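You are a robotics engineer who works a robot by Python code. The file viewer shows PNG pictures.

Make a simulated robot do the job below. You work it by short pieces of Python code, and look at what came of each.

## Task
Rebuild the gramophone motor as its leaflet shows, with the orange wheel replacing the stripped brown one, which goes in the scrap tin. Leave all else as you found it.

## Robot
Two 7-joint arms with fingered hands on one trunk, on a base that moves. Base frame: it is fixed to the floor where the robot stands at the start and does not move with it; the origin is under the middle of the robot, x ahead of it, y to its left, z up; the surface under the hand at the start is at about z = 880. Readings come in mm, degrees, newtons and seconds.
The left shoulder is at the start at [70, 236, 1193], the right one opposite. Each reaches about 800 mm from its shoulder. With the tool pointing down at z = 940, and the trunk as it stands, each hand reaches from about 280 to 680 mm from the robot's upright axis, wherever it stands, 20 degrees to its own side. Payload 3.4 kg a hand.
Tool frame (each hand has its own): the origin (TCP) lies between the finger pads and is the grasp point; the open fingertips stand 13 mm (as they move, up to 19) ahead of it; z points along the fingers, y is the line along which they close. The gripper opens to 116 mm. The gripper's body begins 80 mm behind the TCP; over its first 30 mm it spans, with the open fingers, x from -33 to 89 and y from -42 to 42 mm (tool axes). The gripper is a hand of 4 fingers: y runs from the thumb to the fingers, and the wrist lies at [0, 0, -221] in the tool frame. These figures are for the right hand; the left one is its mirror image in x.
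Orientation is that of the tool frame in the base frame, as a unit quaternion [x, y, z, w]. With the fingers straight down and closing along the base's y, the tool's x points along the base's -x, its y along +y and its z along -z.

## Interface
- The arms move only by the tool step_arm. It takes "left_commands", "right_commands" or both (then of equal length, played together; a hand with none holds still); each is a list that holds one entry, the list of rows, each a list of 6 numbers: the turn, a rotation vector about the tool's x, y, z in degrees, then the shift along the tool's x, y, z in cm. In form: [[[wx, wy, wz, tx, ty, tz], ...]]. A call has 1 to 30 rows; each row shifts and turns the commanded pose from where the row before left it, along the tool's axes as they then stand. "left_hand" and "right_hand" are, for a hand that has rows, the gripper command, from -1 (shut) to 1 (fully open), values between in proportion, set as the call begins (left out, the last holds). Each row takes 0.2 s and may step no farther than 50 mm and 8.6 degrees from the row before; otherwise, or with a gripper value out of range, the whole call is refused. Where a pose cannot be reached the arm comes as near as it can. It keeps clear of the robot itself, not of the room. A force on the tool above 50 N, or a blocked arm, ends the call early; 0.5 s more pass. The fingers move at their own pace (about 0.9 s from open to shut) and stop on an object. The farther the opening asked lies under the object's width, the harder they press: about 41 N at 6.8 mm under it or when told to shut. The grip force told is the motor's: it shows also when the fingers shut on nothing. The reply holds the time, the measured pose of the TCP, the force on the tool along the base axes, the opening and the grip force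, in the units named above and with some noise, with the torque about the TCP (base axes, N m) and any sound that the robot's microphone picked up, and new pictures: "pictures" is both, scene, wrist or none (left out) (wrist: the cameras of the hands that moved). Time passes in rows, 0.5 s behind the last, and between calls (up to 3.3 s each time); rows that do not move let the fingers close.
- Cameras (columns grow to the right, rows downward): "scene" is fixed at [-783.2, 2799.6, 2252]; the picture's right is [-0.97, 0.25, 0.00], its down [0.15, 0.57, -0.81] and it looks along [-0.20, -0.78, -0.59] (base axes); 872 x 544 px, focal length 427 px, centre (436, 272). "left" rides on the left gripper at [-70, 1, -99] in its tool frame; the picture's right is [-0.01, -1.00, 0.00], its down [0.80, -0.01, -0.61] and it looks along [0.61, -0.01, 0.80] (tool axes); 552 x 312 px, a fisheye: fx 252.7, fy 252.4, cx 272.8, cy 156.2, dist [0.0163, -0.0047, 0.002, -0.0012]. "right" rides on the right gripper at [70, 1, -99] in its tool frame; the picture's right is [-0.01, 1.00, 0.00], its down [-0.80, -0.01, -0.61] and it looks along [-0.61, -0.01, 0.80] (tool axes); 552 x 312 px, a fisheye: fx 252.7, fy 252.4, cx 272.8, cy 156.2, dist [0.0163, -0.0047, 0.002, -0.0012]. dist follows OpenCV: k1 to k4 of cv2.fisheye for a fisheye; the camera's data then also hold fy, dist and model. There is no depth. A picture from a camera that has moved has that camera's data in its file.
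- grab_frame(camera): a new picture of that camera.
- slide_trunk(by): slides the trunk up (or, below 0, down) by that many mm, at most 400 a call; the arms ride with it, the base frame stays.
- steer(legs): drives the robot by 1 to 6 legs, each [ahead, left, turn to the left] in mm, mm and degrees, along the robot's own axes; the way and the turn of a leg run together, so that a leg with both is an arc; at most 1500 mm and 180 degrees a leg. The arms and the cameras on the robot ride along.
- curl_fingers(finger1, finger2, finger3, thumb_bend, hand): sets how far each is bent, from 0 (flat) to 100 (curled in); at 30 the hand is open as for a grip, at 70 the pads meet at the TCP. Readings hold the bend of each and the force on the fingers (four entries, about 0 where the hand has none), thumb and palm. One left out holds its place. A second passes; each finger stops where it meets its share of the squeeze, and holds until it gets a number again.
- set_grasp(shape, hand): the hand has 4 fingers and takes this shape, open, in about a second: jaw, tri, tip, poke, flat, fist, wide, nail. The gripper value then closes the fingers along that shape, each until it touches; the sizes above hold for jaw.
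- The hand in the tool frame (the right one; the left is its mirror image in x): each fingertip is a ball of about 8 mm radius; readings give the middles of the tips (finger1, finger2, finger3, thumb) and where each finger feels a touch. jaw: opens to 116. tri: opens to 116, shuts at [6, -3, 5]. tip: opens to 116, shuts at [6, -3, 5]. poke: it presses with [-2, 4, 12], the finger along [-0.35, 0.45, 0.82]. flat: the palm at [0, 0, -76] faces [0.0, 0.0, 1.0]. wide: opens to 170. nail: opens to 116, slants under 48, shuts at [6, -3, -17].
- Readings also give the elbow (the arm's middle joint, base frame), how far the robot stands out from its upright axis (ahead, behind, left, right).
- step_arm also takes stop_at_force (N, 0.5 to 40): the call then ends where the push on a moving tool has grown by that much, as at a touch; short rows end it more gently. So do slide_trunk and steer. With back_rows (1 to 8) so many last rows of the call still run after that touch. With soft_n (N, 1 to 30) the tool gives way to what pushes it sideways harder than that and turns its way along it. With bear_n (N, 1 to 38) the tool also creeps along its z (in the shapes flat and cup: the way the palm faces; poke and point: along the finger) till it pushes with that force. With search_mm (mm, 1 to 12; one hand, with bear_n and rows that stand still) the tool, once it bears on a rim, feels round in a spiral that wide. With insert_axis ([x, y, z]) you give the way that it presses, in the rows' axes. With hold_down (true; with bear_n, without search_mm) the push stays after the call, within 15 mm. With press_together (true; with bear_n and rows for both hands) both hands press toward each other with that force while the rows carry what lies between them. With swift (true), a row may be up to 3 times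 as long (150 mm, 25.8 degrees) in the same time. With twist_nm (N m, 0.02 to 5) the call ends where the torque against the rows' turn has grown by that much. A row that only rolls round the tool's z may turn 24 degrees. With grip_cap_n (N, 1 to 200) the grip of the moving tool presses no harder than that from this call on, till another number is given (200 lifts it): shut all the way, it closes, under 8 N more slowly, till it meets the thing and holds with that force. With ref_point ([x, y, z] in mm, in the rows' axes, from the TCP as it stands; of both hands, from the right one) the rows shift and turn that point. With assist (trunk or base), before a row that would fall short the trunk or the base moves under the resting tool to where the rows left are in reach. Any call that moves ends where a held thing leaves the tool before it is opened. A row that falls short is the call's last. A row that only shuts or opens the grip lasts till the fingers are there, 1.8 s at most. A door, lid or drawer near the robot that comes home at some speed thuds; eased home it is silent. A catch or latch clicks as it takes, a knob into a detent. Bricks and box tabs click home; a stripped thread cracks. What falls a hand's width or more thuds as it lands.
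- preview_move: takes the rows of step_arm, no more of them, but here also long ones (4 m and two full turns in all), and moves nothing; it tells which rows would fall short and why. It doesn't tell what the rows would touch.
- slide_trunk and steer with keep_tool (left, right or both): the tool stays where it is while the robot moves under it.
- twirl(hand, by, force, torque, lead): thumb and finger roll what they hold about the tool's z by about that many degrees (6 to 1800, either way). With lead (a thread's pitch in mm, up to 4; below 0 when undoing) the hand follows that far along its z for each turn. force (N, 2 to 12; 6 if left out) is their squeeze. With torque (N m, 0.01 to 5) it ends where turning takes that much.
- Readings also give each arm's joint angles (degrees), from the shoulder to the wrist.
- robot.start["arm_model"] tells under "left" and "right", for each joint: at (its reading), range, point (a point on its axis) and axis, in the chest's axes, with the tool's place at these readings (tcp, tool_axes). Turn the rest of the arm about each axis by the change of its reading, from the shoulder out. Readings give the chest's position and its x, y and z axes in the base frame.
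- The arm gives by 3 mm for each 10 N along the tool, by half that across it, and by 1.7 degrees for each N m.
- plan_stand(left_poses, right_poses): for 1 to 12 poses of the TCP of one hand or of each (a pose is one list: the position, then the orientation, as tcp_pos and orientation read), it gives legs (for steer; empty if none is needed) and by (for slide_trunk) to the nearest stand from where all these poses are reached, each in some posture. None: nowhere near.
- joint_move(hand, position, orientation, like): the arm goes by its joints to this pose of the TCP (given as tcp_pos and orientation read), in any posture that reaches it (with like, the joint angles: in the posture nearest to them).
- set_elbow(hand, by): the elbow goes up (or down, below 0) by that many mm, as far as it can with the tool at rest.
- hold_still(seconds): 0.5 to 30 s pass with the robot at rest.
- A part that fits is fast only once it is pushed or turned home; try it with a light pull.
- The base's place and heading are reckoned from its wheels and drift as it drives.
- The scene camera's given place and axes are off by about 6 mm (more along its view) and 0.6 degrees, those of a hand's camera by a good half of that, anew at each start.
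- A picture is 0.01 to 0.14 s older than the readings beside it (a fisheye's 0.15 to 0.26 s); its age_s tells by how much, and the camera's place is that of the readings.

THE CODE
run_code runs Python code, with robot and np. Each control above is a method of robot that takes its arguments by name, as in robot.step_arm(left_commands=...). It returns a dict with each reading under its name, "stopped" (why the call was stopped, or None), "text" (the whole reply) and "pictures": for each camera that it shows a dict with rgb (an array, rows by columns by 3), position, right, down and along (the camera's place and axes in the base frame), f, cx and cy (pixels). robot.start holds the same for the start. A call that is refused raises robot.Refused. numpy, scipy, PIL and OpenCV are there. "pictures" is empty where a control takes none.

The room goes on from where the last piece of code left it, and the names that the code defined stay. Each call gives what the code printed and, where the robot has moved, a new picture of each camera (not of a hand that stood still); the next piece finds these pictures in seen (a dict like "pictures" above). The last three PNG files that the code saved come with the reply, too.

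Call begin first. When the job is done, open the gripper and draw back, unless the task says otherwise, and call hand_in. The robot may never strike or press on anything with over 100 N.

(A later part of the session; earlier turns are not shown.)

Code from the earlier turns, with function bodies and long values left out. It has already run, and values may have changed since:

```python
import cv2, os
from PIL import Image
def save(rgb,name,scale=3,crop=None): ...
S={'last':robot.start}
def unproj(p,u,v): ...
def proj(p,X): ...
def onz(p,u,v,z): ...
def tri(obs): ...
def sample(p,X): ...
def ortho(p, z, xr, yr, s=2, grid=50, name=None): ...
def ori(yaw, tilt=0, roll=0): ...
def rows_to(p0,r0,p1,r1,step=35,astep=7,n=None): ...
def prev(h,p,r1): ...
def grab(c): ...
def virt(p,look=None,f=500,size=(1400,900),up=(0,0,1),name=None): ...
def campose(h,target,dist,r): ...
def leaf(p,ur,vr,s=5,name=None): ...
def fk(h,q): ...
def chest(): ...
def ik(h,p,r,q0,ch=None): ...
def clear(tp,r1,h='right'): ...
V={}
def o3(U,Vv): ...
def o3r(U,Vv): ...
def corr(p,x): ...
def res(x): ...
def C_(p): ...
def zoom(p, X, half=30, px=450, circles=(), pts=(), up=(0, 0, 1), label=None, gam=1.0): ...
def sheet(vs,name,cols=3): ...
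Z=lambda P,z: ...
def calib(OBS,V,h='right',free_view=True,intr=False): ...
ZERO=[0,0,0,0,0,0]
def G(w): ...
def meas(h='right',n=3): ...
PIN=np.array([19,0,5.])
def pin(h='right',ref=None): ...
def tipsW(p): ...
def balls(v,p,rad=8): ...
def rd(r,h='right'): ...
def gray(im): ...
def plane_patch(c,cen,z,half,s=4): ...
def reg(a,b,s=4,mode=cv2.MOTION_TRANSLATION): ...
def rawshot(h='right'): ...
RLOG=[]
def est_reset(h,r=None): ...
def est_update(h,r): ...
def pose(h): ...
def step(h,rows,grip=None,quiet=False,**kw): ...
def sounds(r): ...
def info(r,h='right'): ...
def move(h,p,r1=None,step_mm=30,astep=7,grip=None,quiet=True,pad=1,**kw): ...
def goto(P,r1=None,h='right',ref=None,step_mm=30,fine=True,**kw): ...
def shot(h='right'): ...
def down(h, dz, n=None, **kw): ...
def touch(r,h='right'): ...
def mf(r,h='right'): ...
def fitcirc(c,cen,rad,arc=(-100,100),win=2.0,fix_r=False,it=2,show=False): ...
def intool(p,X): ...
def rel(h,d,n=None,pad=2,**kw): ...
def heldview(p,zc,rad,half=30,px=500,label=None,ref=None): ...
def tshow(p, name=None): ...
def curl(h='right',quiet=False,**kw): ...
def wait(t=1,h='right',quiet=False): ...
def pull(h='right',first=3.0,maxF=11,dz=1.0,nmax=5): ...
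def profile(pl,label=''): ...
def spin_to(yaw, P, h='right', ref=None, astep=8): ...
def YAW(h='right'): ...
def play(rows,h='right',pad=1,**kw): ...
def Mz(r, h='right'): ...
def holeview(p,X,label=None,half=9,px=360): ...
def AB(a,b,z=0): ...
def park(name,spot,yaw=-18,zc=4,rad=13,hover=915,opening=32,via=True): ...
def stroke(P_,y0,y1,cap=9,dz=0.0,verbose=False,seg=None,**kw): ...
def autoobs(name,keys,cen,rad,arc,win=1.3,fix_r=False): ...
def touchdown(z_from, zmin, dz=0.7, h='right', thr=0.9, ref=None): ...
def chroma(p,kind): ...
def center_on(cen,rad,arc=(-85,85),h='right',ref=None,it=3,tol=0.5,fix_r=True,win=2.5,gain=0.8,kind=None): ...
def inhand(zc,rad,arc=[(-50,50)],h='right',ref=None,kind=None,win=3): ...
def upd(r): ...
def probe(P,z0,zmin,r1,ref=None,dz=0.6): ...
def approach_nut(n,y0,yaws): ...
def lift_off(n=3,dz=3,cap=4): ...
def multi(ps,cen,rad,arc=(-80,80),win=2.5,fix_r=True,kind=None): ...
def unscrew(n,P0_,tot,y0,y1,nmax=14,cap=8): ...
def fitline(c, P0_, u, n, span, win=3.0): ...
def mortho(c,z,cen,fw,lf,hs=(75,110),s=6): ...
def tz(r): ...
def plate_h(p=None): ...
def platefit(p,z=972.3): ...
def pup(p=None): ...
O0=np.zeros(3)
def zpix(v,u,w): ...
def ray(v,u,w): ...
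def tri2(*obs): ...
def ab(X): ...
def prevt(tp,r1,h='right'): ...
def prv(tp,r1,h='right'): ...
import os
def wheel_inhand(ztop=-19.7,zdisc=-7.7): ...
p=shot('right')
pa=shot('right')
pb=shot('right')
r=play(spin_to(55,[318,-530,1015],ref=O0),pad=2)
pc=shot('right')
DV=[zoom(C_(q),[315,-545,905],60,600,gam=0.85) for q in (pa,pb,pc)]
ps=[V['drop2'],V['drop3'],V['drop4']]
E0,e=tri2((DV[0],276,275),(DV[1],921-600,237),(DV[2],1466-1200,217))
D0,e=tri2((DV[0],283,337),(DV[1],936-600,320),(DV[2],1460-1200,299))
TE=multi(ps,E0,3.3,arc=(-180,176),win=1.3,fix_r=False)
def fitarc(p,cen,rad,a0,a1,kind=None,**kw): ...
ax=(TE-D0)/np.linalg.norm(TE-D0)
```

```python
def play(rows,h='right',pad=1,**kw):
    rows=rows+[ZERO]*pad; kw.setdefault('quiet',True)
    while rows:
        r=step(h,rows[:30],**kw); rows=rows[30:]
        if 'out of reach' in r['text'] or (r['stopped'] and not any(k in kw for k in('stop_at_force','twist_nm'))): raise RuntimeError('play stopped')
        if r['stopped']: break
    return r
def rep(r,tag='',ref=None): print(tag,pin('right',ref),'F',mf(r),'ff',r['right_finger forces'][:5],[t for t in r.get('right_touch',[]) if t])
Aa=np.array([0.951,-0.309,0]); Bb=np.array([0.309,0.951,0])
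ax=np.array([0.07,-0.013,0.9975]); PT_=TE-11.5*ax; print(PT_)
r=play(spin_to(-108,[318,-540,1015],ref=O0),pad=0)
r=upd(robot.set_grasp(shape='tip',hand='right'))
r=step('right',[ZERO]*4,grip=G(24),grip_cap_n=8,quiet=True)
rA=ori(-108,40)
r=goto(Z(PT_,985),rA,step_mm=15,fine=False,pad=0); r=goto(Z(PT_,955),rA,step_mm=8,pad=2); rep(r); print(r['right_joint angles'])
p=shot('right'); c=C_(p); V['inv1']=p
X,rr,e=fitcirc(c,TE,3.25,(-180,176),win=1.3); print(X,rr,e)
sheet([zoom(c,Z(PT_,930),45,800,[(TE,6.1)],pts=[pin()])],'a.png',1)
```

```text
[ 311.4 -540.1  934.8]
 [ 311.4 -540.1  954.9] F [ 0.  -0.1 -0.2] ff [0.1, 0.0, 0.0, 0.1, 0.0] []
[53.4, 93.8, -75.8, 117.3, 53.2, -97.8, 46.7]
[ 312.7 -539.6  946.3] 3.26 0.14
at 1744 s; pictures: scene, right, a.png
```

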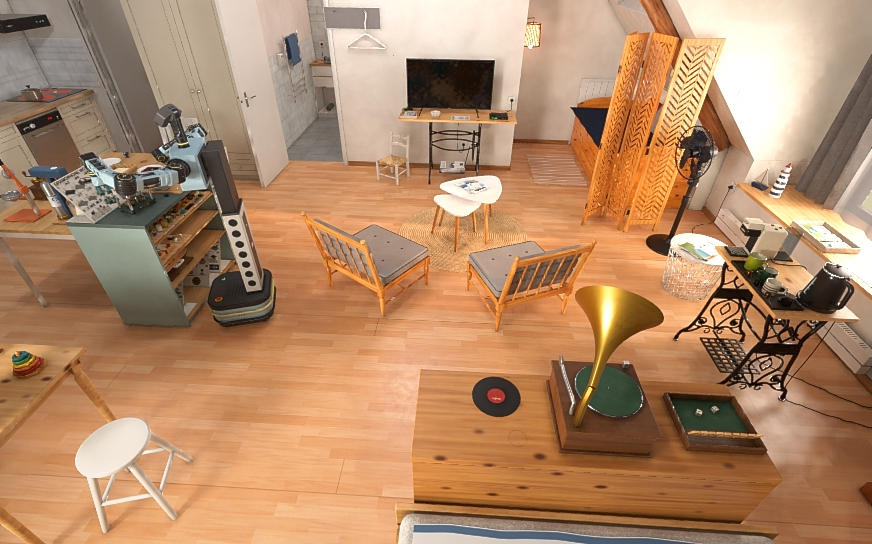

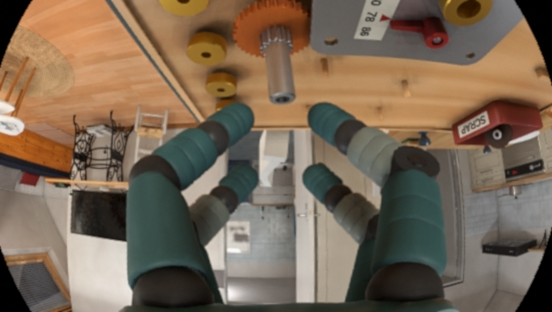

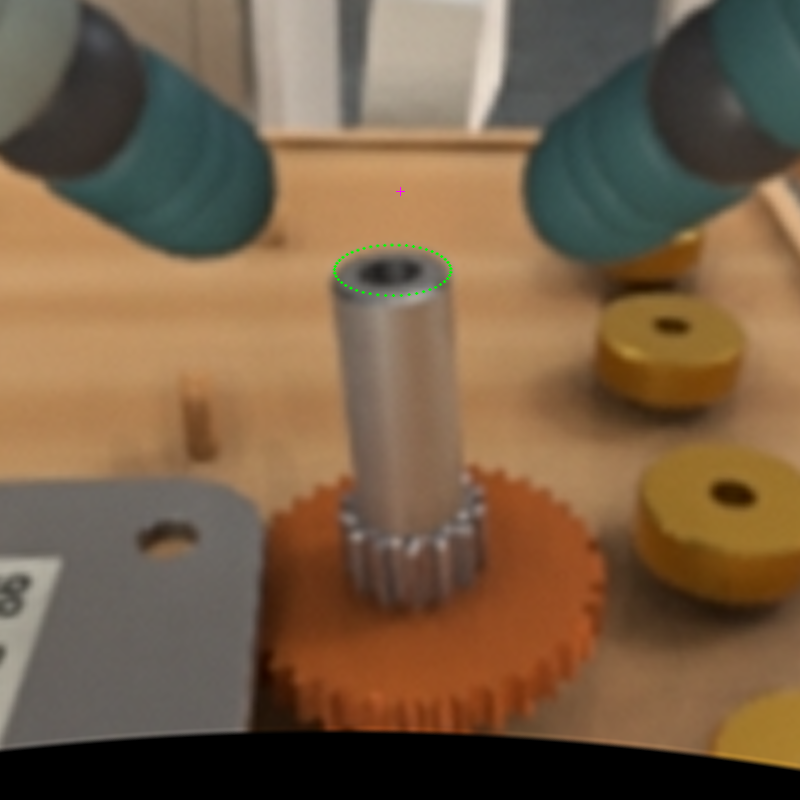

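```python
r=goto(PT_+[0.1,0.2,0],rA,step_mm=5,pad=2); rep(r)
r=step('right',[ZERO]*7,grip=-1,grip_cap_n=7,quiet=True); rep(r,'shut')
pa=shot('right')
for k in range(3):
    r=rel('right',-2.4*Aa+[0,0,0.15],n=2,pad=2); rep(r)
    if np.linalg.norm(mf(r))>3: break
p=shot('right'); V['inv2']=p
sheet([zoom(C_(q),Z(PT_,920),45,700) for q in (pa,p)],'a.png',2)
```

```text
[ 311.5 -539.8  934.9] F [ 0.2 -0.2 -0.1] ff [0.1, 0.0, 0.1, 0.0, 0.1] []
shut [ 311.5 -539.8  934.9] F [-0.1  0.2 -0. ] ff [7.2, 0.0, 0.0, 0.1, 7.1] [[18.4, 6.1, 4.5], [19.2, -6.4, 4.7]]
 [ 309.1 -539.1  935.1] F [ 0.3  0.2 -0.2] ff [7.5, 0.0, 0.0, 0.0, 7.0] [[17.7, 5.9, 4.4], [18.6, -4.6, 3.2]]
 [ 307.  -538.4  935.2] F [0.  0.1 0.2] ff [7.4, 0.0, 0.0, 0.0, 7.0] [[18.0, 5.8, 5.4], [18.6, -5.4, 4.3]]
 [ 304.7 -537.6  935.4] F [-0.6 -0.2 -0.3] ff [7.1, 0.1, 0.0, 0.0, 7.2] [[18.2, 6.2, 5.2], [18.8, -6.1, 2.9]]
at 1752 s; pictures: scene, right, a.png
```

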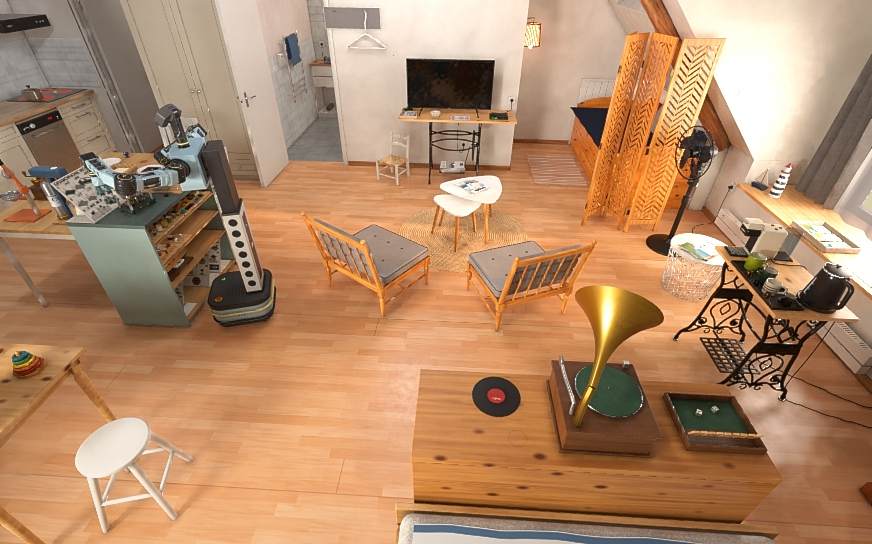

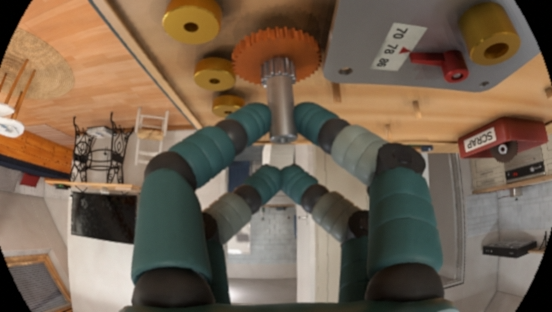

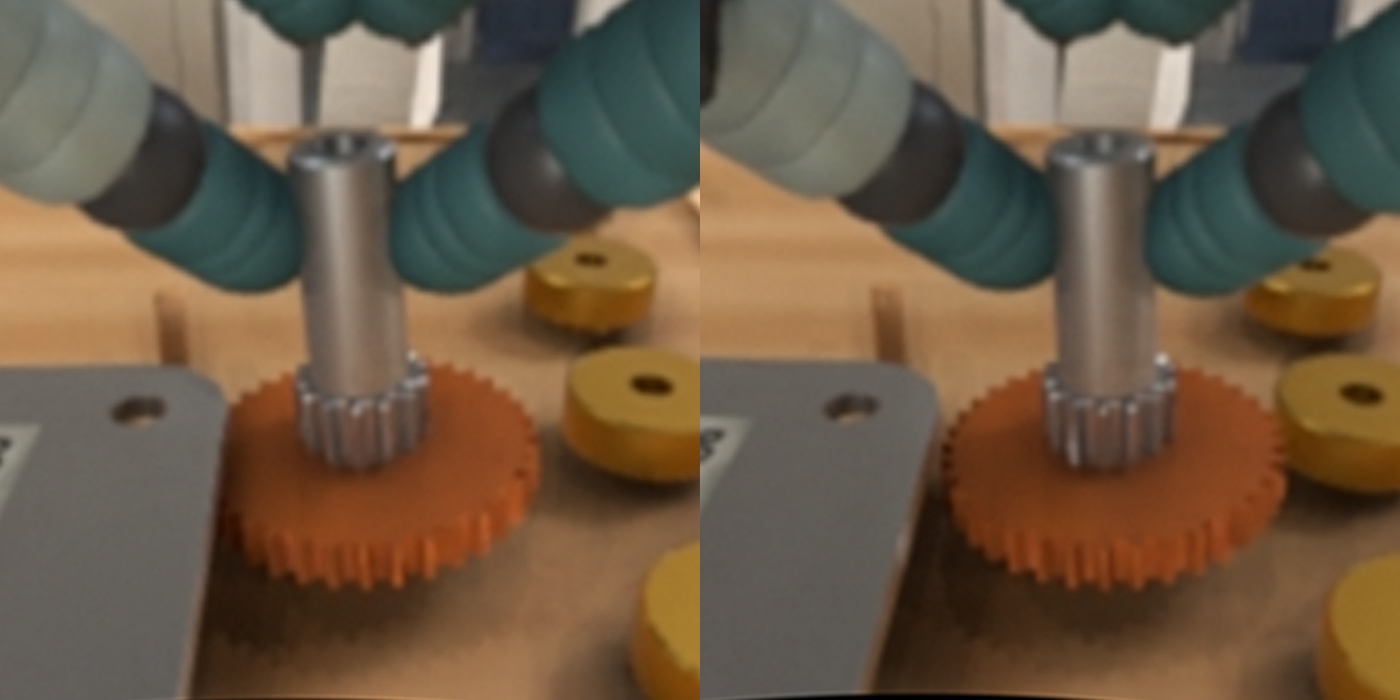

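```python
r=rel('right',[0,0,8],n=4,pad=1); rep(r)
r=rel('right',[0,0,20],n=4,pad=1); rep(r)
for t,b_,z in ((0,-519,960),(-8,-519,935),(8,-553,898)):
    r1=ori(-108,t); print(t,prv(AB(538,b_,z)-r1.apply(PIN),r1))
r=goto(AB(538,-519,963),rA,step_mm=10,pad=1,fine=False); rep(r)
r=goto(AB(538,-519,950),ori(-108,-5),step_mm=5,astep=4,pad=2); rep(r); print(r['right_joint angles'])
p=shot('right'); V['inv3']=p
sheet([zoom(C_(p),pin()+[0,0,-20],55,800,up=tuple(-Bb))],'a.png',1)
```

```text
[ 304.7 -537.6  943.3] F [-1.2  0.3 -0.3] ff [7.2, 0.0, 0.0, 0.0, 7.2] [[18.7, 5.7, 5.4], [18.8, -5.6, 4.0]]
 [ 304.5 -537.6  963.3] F [-0.9  0.2 -1.1] ff [7.3, 0.1, 0.0, 0.0, 7.2] [[18.1, 6.1, 4.5], [19.5, -5.9, 3.3]]
0 every row is in reach 
-8 every row is in reach 
8 every row is in reach 
 [ 351.2 -660.1  963.1] F [ 0.2 -1.2  0.3] ff [6.9, 0.0, 0.0, 0.0, 7.0] [[18.5, 5.7, 5.6], [19.0, -6.5, 5.5]]
 [ 351.3 -660.   950.1] F [ 0.3 -0.  -0.3] ff [7.3, 0.0, 0.0, 0.0, 7.3] [[17.8, 6.2, 4.2], [19.3, -5.7, 4.1]]
[53.8, 87.9, -68.8, 55.7, 102.3, -78.2, -16.4]
at 1761 s; pictures: scene, right, a.png
```

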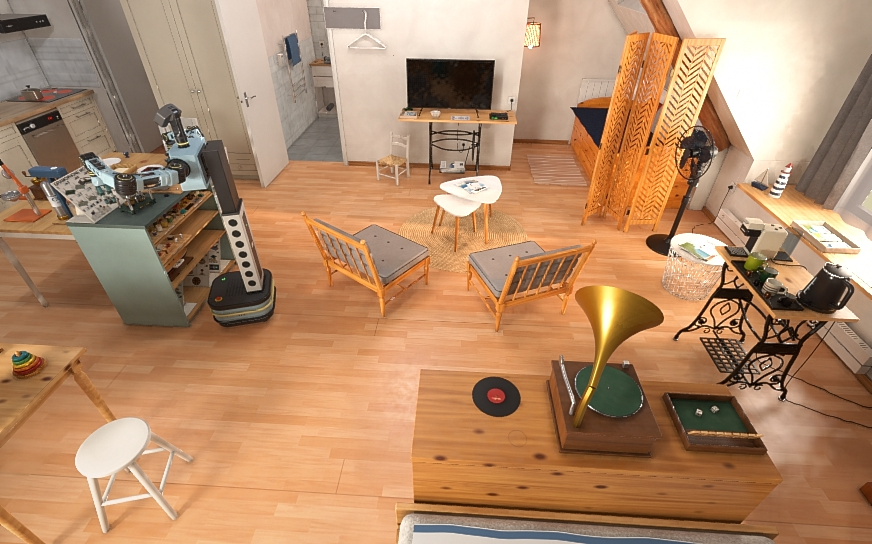

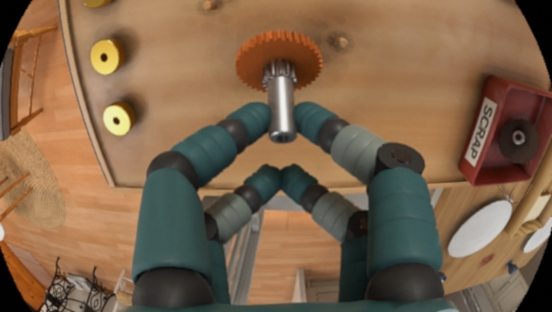

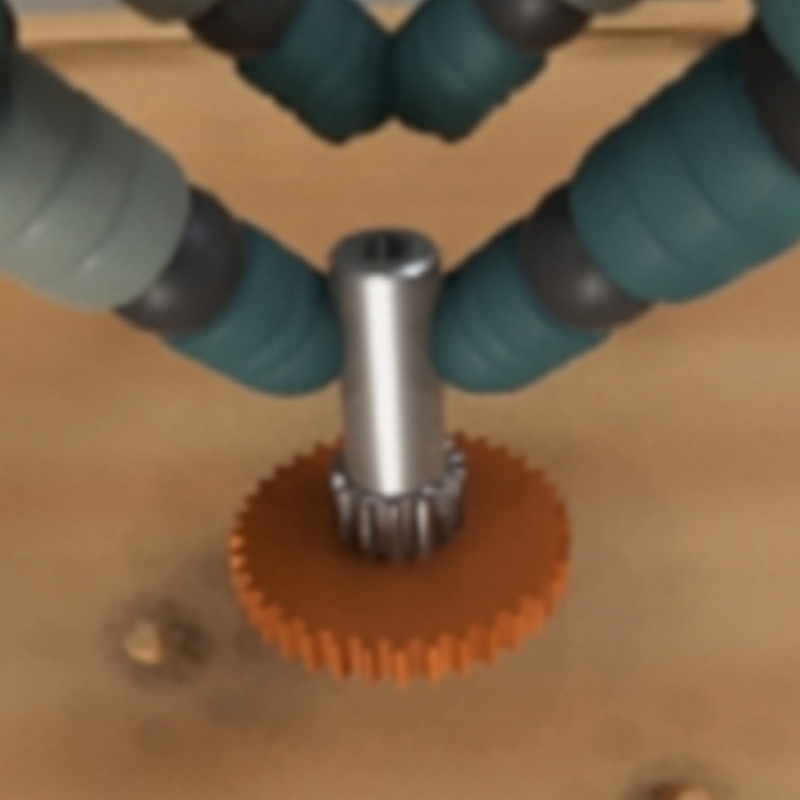

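```python
r=goto(AB(538,-519,936),step_mm=5,pad=1); rep(r)
touchdown(936,925,dz=0.7,thr=0.6)
P0_=pin(); Hh=P0_[2]-888.5; print('height',Hh)
bc=ab(P0_)[1]+4.0; vs=[]
zs=P0_[2]-41.3
for th in (46,53,60,67,74,81,88,95,102):
    t=np.radians(th); s=34.5 if th<=90 else 29.5
    x=s*np.sin(t)-23*np.cos(t)+(34.5-s); z=s*np.cos(t)+23*np.sin(t)
    r=goto(AB(538,bc-x,zs+z-0.2),ori(-108,-5+(th-39)*0.19),step_mm=2.5,pad=1,fine=False); rep(r,th)
    if th in (60,81,102): p=shot('right'); vs.append(zoom(C_(p),pin()+15*Bb+[0,0,-8],50,550,up=tuple(-Bb)))
    if np.linalg.norm(mf(r))>4.5 or r['right_finger forces'][0]<2: break
sheet(vs,'a.png',3)
```

```text
[ 351.4 -659.9  936.1] F [-0.5  0.2 -0.8] ff [7.2, 0.0, 0.0, 0.1, 7.3] [[17.8, 4.9, 5.2], [18.6, -5.0, 4.8]]
  touch at [ 351.2 -659.9  935.3] [-0.2  0.2 -0.6] [7.4, 0.0, 0.0, 0.0, 7.3, 0.1] [[18.4, 6.0, 4.6], None, None, [18.2, -4.7, 5.4]]
height 46.77509682192601
46 [ 349.7 -664.5  934.4] F [ 0.3 -1.4 -0.9] ff [7.3, 0.0, 0.1, 0.1, 7.2] [[18.1, 6.2, 4.0], [19.2, -5.2, 5.0]]
53 [ 348.2 -669.3  932.9] F [-0.9 -0.5 -0.5] ff [7.3, 0.0, 0.0, 0.0, 7.3] [[17.9, 6.2, 4.9], [18.6, -4.7, 4.4]]
60 [ 347.  -673.8  930.9] F [ 0.3  0.2 -0.7] ff [7.3, 0.0, 0.1, 0.0, 7.3] [[18.2, 5.9, 5.1], [18.3, -5.0, 5.7]]
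67 [ 345.6 -677.7  928.4] F [0.2 0.4 2. ] ff [7.7, 0.0, 0.0, 0.0, 7.7] [[16.7, 6.1, 4.6], [19.7, -5.7, 3.7]]
74 [ 344.2 -681.6  925.4] F [-0.9 -1.3  5.2] ff [8.0, 0.1, 0.0, 0.0, 8.1] [[17.8, 6.1, 4.6], [19.0, -5.7, 4.5]]
at 1768 s; pictures: scene, right, a.png
```

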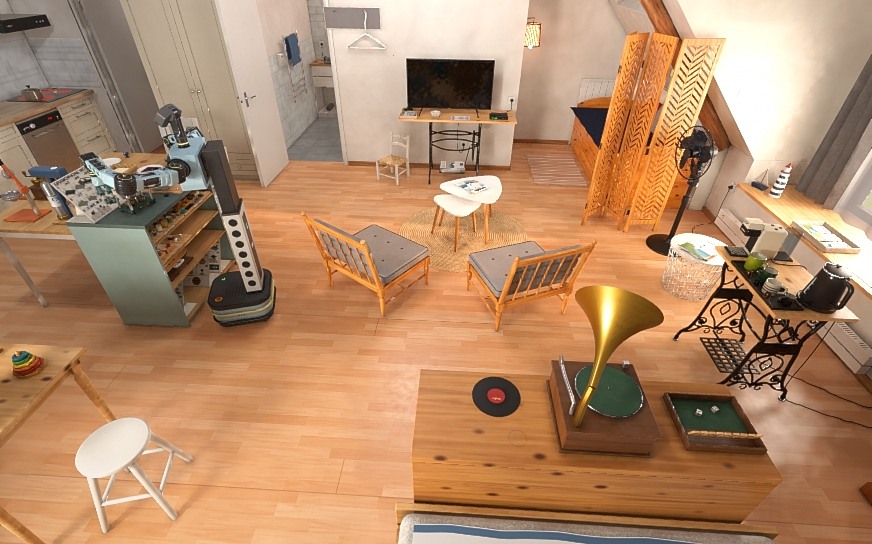

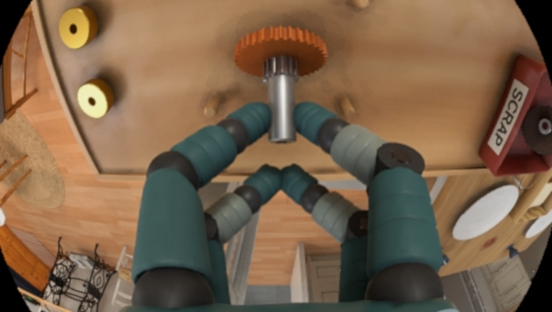

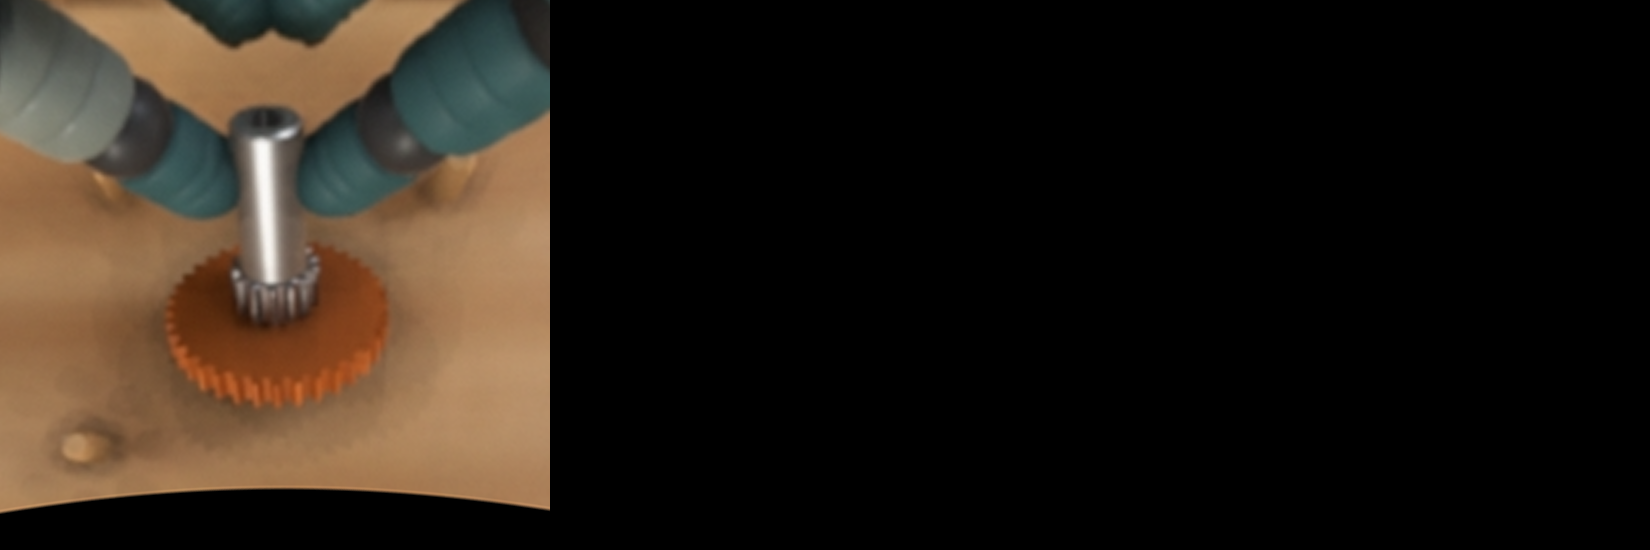

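```python
r=rel('right',[0,0,6],n=3,pad=1); rep(r)
r=goto(AB(538,-526,931.5),step_mm=4,pad=1); rep(r)
def lower_to_touch(zmin,dz=0.7,thr=0.6,ref=None):
    while pin('right',ref)[2]>zmin:
        r=rel('right',[0,0,-dz],n=1,pad=2)
        if mf(r)[2]>thr:
            r=wait(0.5,quiet=True)
            if mf(r)[2]>thr*0.7: rep(r,'touch',ref); return True
    return False
lower_to_touch(920)
vs=[]; zt=888.5
for k in range(16):
    h_=pin()[2]-zt+0.3; phi=np.arccos(min(h_/41.5,0.97)) if h_>23 else np.arccos(h_/37.4)
    d=-np.cos(phi)*Bb-np.sin(phi)*np.array([0,0,1]); nrm=-np.sin(phi)*Bb+np.cos(phi)*np.array([0,0,1])
    Fn=mf(S['last'])@nrm+0.3
    P_=pin()+3.0*d+nrm*np.clip((Fn-1.2)*0.3,-0.4,0.9)
    r=goto(P_,ori(-108,min(8,1.7+0.6*k)),step_mm=3.2,pad=2,fine=False); rep(r,'%d'%np.degrees(phi))
    last=pin()[2]<zt+16
    if k in (3,7) or last: p=shot('right'); vs.append(zoom(C_(p),pin()+15*Bb+[0,0,-8],50,550,up=tuple(-Bb)))
    if last or np.linalg.norm(mf(r))>5 or r['right_finger forces'][0]<2: break
sheet(vs,'a.png',3)
```

```text
[ 344.3 -681.7  931.5] F [-0.3  0.4 -0.6] ff [7.5, 0.0, 0.1, 0.1, 7.5] [[17.9, 6.3, 5.7], [18.7, -5.2, 5.8]]
 [ 349.2 -666.4  931.5] F [ 0.3  0.1 -0.6] ff [7.5, 0.0, 0.0, 0.0, 7.5] [[18.0, 7.1, 5.1], [19.3, -4.3, 5.6]]
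touch [ 349.1 -666.6  929. ] F [ 0.1 -0.3  1.7] ff [7.7, 0.0, 0.0, 0.1, 7.7] [[19.0, 5.7, 4.9], [18.5, -5.9, 3.7]]
14 [ 348.1 -669.3  928.5] F [-0.1 -0.1  1.9] ff [7.4, 0.0, 0.0, 0.0, 7.6] [[18.0, 6.6, 4.6], [19.2, -6.3, 5.3]]
14 [ 347.2 -672.   928.2] F [-0.5  0.1  2. ] ff [7.4, 0.1, 0.0, 0.0, 7.7] [[17.9, 6.7, 5.1], [19.4, -6.3, 5.1]]
15 [ 346.4 -674.9  927.8] F [-0.6 -0.4  1.9] ff [7.3, 0.0, 0.0, 0.0, 7.7] [[18.2, 6.1, 4.8], [18.6, -6.0, 4.4]]
17 [ 345.6 -677.7  927.2] F [0.1 0.2 1.1] ff [7.4, 0.0, 0.0, 0.1, 7.3] [[18.7, 6.5, 5.2], [19.4, -5.2, 5.7]]
20 [ 344.7 -680.4  926. ] F [-0.2 -0.1  1.2] ff [7.4, 0.1, 0.0, 0.1, 7.6] [[18.0, 5.6, 5.2], [19.1, -5.8, 4.6]]
24 [ 343.9 -683.1  924.9] F [-0.1  0.1  1.4] ff [7.3, 0.0, 0.0, 0.0, 7.2] [[17.9, 5.5, 4.7], [19.1, -5.5, 4.9]]
27 [ 343.1 -685.9  923.7] F [-0.   0.2  1.2] ff [7.6, 0.1, 0.0, 0.1, 7.5] [[17.8, 5.5, 4.5], [19.3, -6.3, 5.2]]
31 [ 342.4 -688.1  922. ] F [-0.4  0.1  1.1] ff [7.6, 0.1, 0.0, 0.1, 7.9] [[18.3, 5.5, 5.1], [18.8, -5.9, 4.9]]
35 [ 341.8 -690.5  920.2] F [-0.2 -0.4  1.1] ff [7.8, 0.1, 0.0, 0.1, 8.2] [[18.2, 6.2, 4.5], [19.8, -6.0, 5.6]]
39 [ 341.1 -692.7  918.3] F [-0.1  0.3  0.5] ff [7.5, 0.1, 0.0, 0.0, 7.7] [[17.3, 6.4, 5.0], [19.3, -5.9, 5.2]]
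43 [ 340.7 -694.6  916.1] F [-0.1  0.1  0.7] ff [7.3, 0.0, 0.0, 0.0, 7.4] [[17.6, 6.0, 4.9], [18.4, -6.0, 5.1]]
47 [ 340.  -696.2  914. ] F [0.1 0.  0.5] ff [7.3, 0.0, 0.1, 0.1, 7.4] [[17.8, 6.3, 4.9], [19.4, -6.2, 5.5]]
51 [ 339.3 -697.9  911.5] F [0.2 0.2 0.6] ff [7.4, 0.0, 0.0, 0.1, 7.2] [[18.8, 4.9, 5.2], [19.1, -5.8, 5.8]]
55 [ 338.9 -699.4  908.8] F [-0.5 -0.2  1. ] ff [7.2, 0.0, 0.0, 0.0, 7.4] [[17.8, 6.0, 5.8], [19.4, -5.8, 5.2]]
56 [ 338.4 -701.   906.3] F [ 0.3 -0.   0.6] ff [7.3, 0.1, 0.0, 0.1, 7.3] [[18.2, 6.0, 4.9], [19.0, -5.7, 5.4]]
61 [ 338.  -702.3  903.6] F [0.  0.1 0.7] ff [7.3, 0.0, 0.0, 0.0, 7.2] [[19.0, 5.9, 5.2], [18.6, -5.8, 5.1]]
at 1796 s; pictures: scene, right, a.png
```

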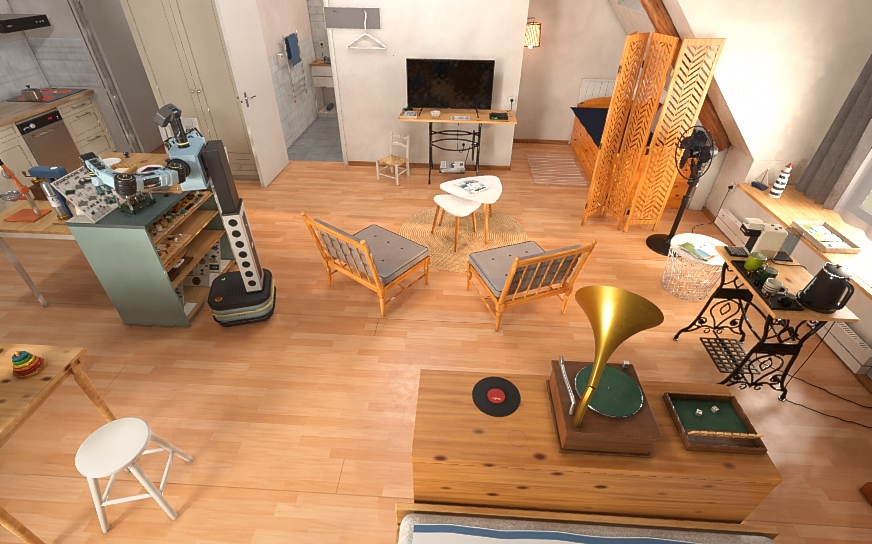

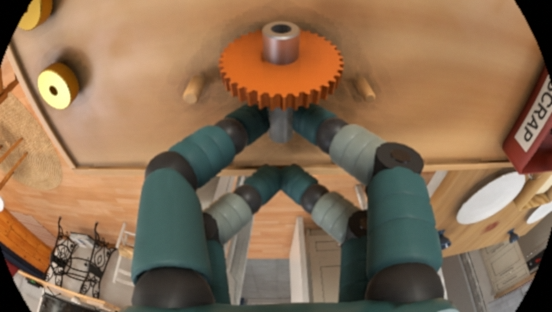

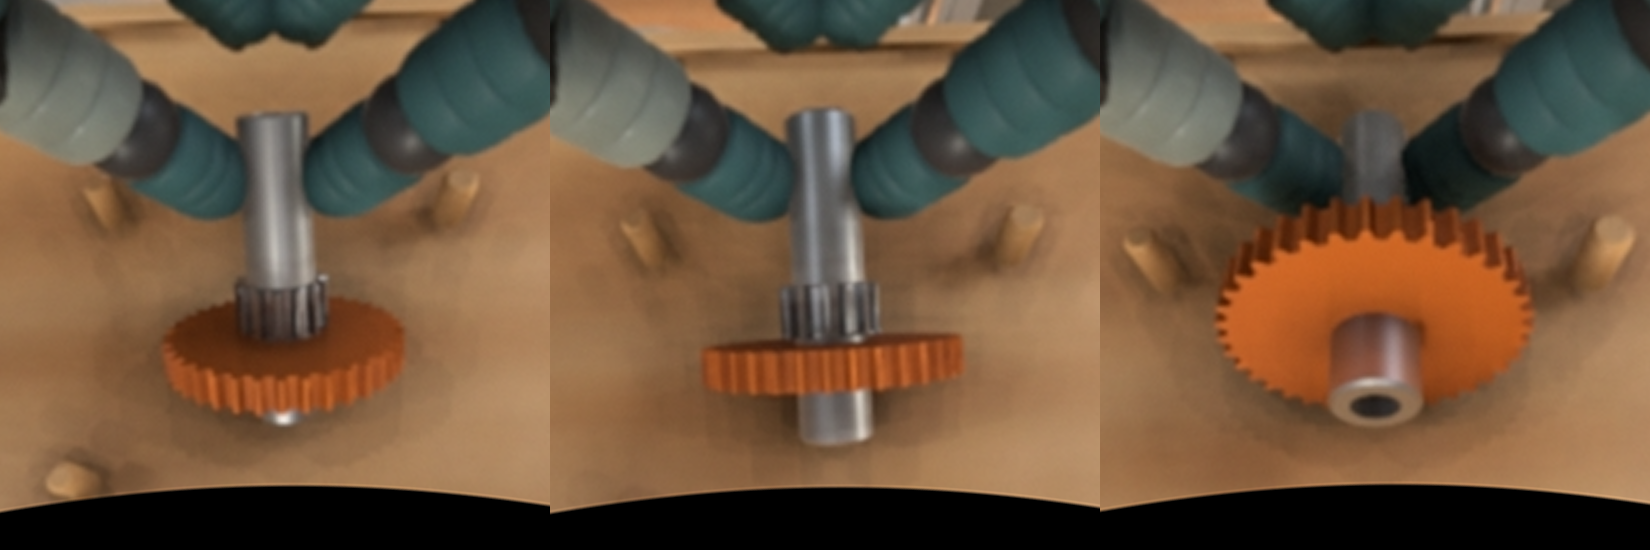

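```python
r=rel('right',[0,0,3],n=2,pad=0); r=rel('right',14*Bb,n=4,pad=1); rep(r)
r=rel('right',[0,0,-3],n=2,pad=1); rep(r)
for k in range(3):
    r=rel('right',np.array([0,0,-1.3])-0.4*Bb,n=1,pad=2); rep(r)
    if mf(r)[2]>2.2: break
r=step('right',[ZERO]*2,grip_cap_n=2,quiet=True)
r=step('right',[ZERO]*4,grip=G(22),quiet=True); rep(r,'open')
r=rel('right',np.array([0,0,18])-5*Bb,n=4,pad=0); r=rel('right',[0,0,35],n=4,pad=0); rep(r)
r=step('right',[ZERO]*3,grip=G(58),quiet=True)
r=goto(AB(538,-520,965),ori(-108,0),step_mm=10,pad=2); pa=shot('right'); V['lie1']=pa
r=goto(AB(538,-515,950),ori(-108,35),step_mm=10,pad=2); pb=shot('right'); V['lie2']=pb
LZ=[zoom(C_(q),AB(538,-525,905),45,800,up=tuple(-Bb)) for q in (pa,pb)]
sheet(LZ,'a.png',2)
```

```text
[ 342.2 -689.1  906.6] F [-0.3 -0.1  0.9] ff [7.5, 0.1, 0.0, 0.0, 7.5] [[19.3, 5.6, 4.6], [18.9, -5.8, 5.0]]
 [ 342.2 -689.1  903.7] F [ 0.1 -1.1  0.7] ff [7.2, 0.0, 0.1, 0.0, 7.2] [[20.0, 6.3, 4.6], [19.3, -5.6, 4.4]]
 [ 342.1 -689.4  902.4] F [ 0.  -0.2  0.3] ff [7.8, 0.0, 0.0, 0.1, 7.8] [[19.6, 6.3, 5.3], [18.4, -5.4, 5.7]]
 [ 342.  -689.9  901. ] F [0.1 0.1 0.1] ff [7.6, 0.1, 0.0, 0.0, 7.6] [[18.5, 5.0, 4.4], [19.3, -5.8, 5.7]]
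 [ 341.9 -690.3  899.6] F [ 0.1 -0.1  0.4] ff [7.2, 0.0, 0.1, 0.0, 7.2] [[19.6, 6.8, 4.6], [19.3, -6.2, 5.7]]
open [ 341.9 -690.3  899.6] F [-0.2 -0.1 -0.1] ff [0.0, 0.1, 0.0, 0.0, 0.0] []
 [ 340.4 -695.2  952.5] F [1.1 0.3 0.5] ff [0.0, 0.1, 0.0, 0.0, 0.1] []
at 1814 s; pictures: scene, right, a.png
```

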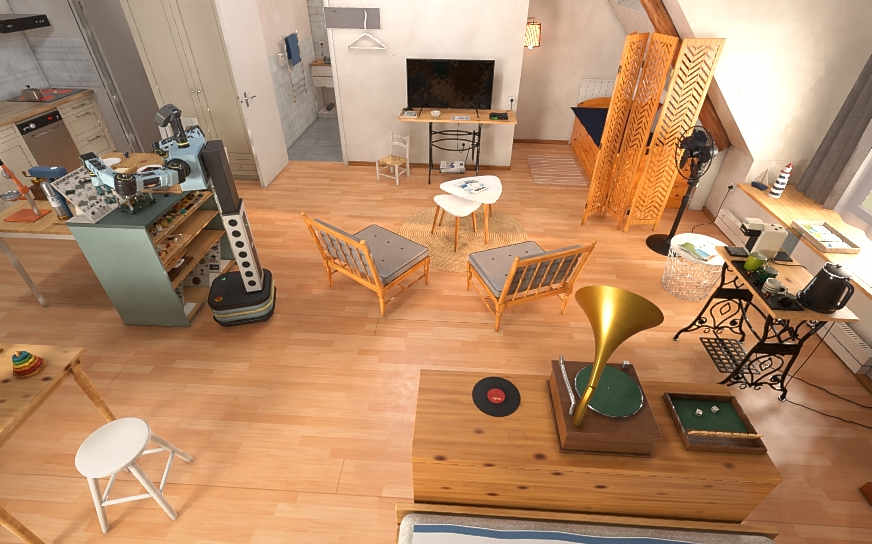

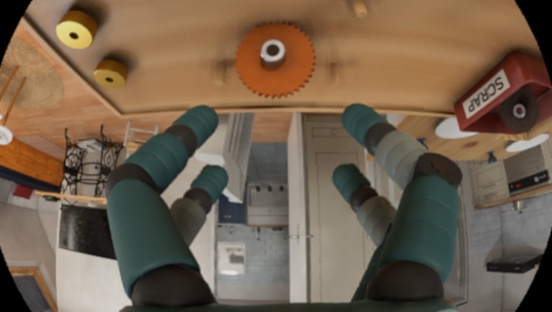

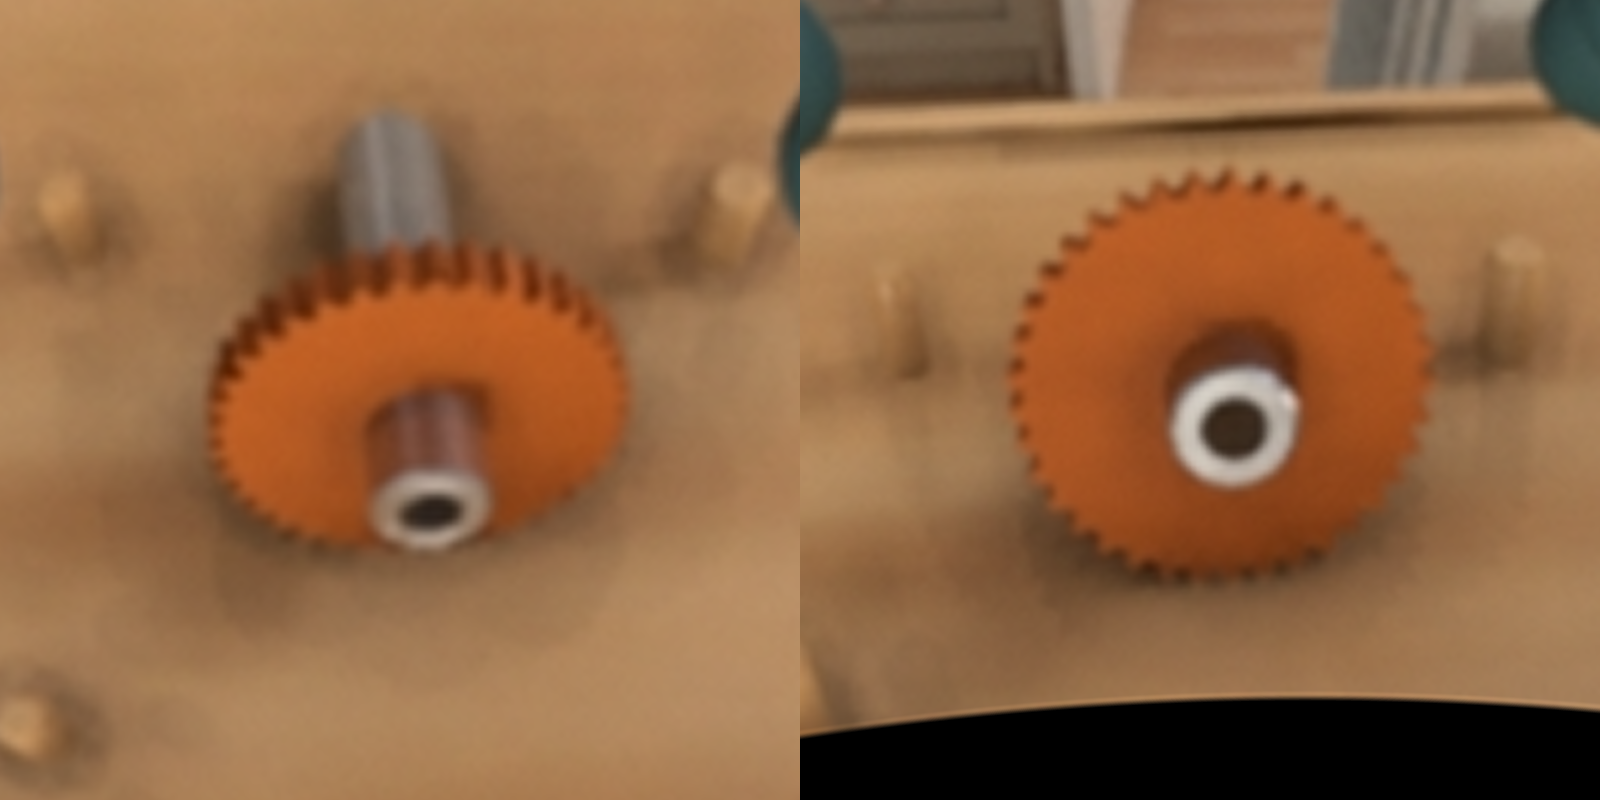

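```python
r=goto(AB(530,-525,975),ori(-108,0),step_mm=10,pad=0,fine=False)
r=play(spin_to(-18,AB(515,-530,970)),pad=2); pc=shot('right'); V['lie3']=pc
LZ.append(zoom(C_(pc),AB(538,-525,905),45,800,up=tuple(Aa)))
sheet(LZ[2:],'a.png',1)
Hb,e=tri2((LZ[0],431,512),(LZ[1],1234-800,429)); print(Hb,ab(Hb),e)
Db,e=tri2((LZ[0],424,412),(LZ[1],1225-800,381)); print(Db,ab(Db),e)
```

```text
[ 351.  -649.3  914.8] [ 534.4 -509. ] [0.17, 0.17]
[ 347.8 -661.4  910.6] [ 535.2 -521.5] [0.1, 0.1]
at 1819 s; pictures: scene, right, a.png
```

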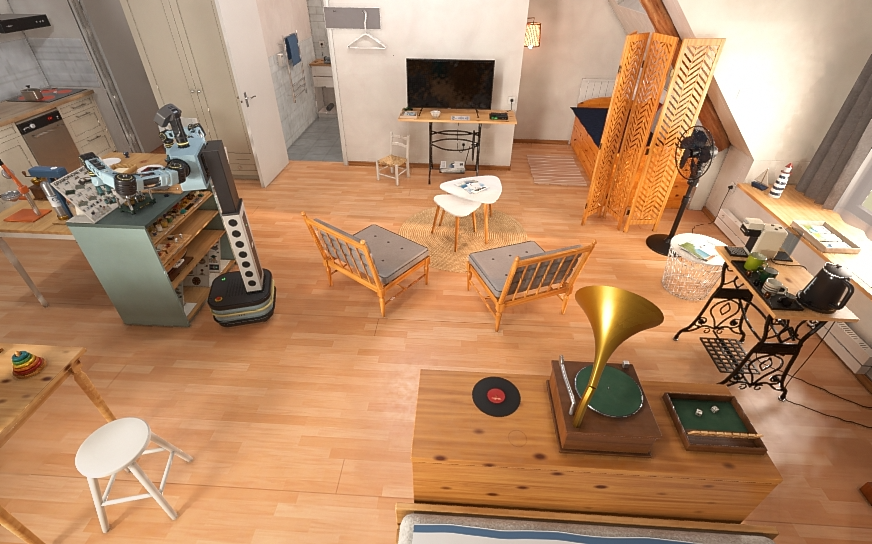

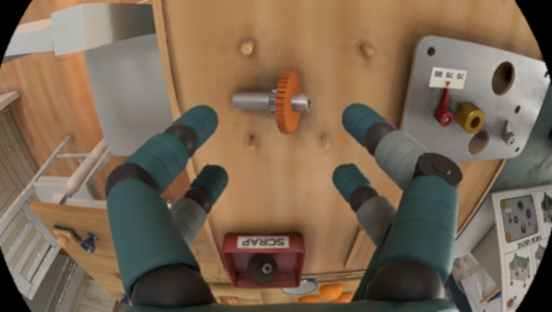

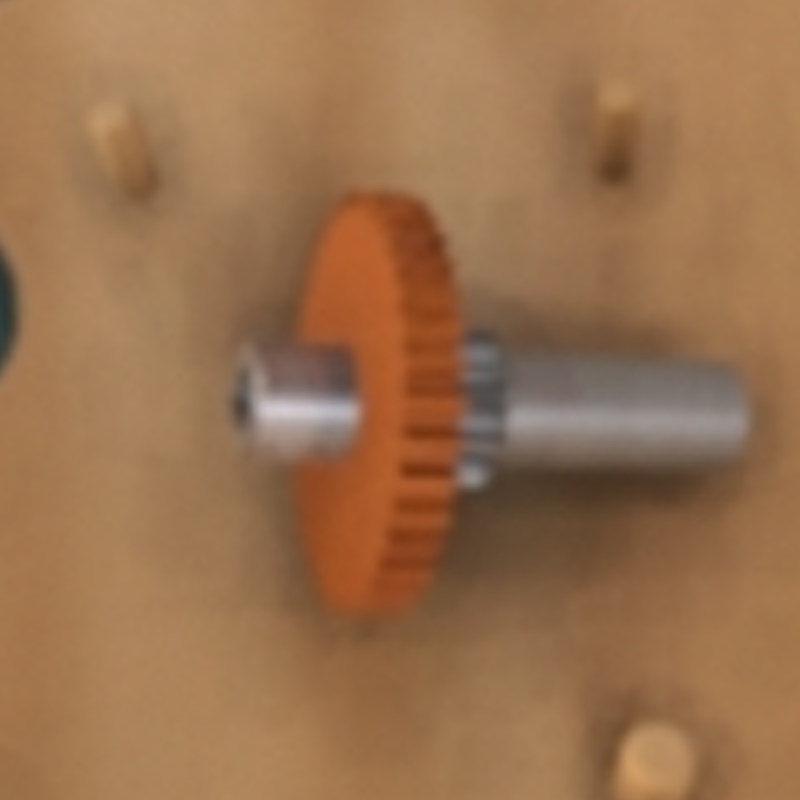

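```python
Hb,e=tri2((LZ[0],431,512),(LZ[1],1234-800,429),(LZ[2],241,404)); print(Hb,ab(Hb),e)
Db,e=tri2((LZ[0],424,412),(LZ[1],1225-800,381),(LZ[2],349,402)); print(Db,ab(Db),e)
Eb,e=tri2((LZ[0],389,140),(LZ[2],735,414)); print(Eb,ab(Eb),e)
WAX=(Eb-Hb)/np.linalg.norm(Eb-Hb); print(np.round(WAX,3).tolist(),np.linalg.norm(Eb-Hb),np.linalg.norm(Db-Hb),np.degrees(np.arcsin(-WAX[2])),np.degrees(np.arctan2(WAX[1],WAX[0])))
WM=[(0,6.3),(0,3.28),(12,23),(18,23),(26,8.2),(58,6.3)]
def ring(H,ax,s,r,n=60):
    u=np.cross(ax,[0.3,0.5,0.81]); u/=np.linalg.norm(u); w=np.cross(ax,u); t=np.linspace(0,2*np.pi,n,endpoint=False)
    return H+s*ax+r*(np.cos(t)[:,None]*u+np.sin(t)[:,None]*w)
def wdraw(v,H,ax,col=(0,255,0)):
    im=v['im'].copy()
    for s,r_ in WM:
        for u in proj(v,ring(H,ax,s,r_,int(20+r_*2.5))): cv2.circle(im,(int(round(u[0]*8)),int(round(u[1]*8))),9,col,-1,cv2.LINE_AA,3)
    return im
sheet([wdraw(v,Hb,WAX) for v in LZ],'a.png',3)
```

```text
[ 350.8 -649.   914.7] [ 534.1 -508.8] [0.52, 0.25, 0.72]
[ 348.1 -660.2  911.8] [ 535.  -520.3] [0.73, 0.2, 0.6]
[ 339.  -702.9  895.5] [ 539.6 -563.7] [0.04, 0.04]
[-0.201, -0.923, -0.328] 58.33528703354143 11.876354580069872 19.130560866118884 -102.30132623761581
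at 1819 s; pictures: none, as the robot has not moved
```

View a.png

```text
The path a.png is not an absolute path, it should start with `/`. Maybe you meant /a.png?
```

```python
sheet([wdraw(v,Hb,WAX) for v in LZ],'w1.png',3); print(os.getcwd())
```

```text
/workdir/runs/start0
at 1819 s; pictures: none, as the robot has not moved
```

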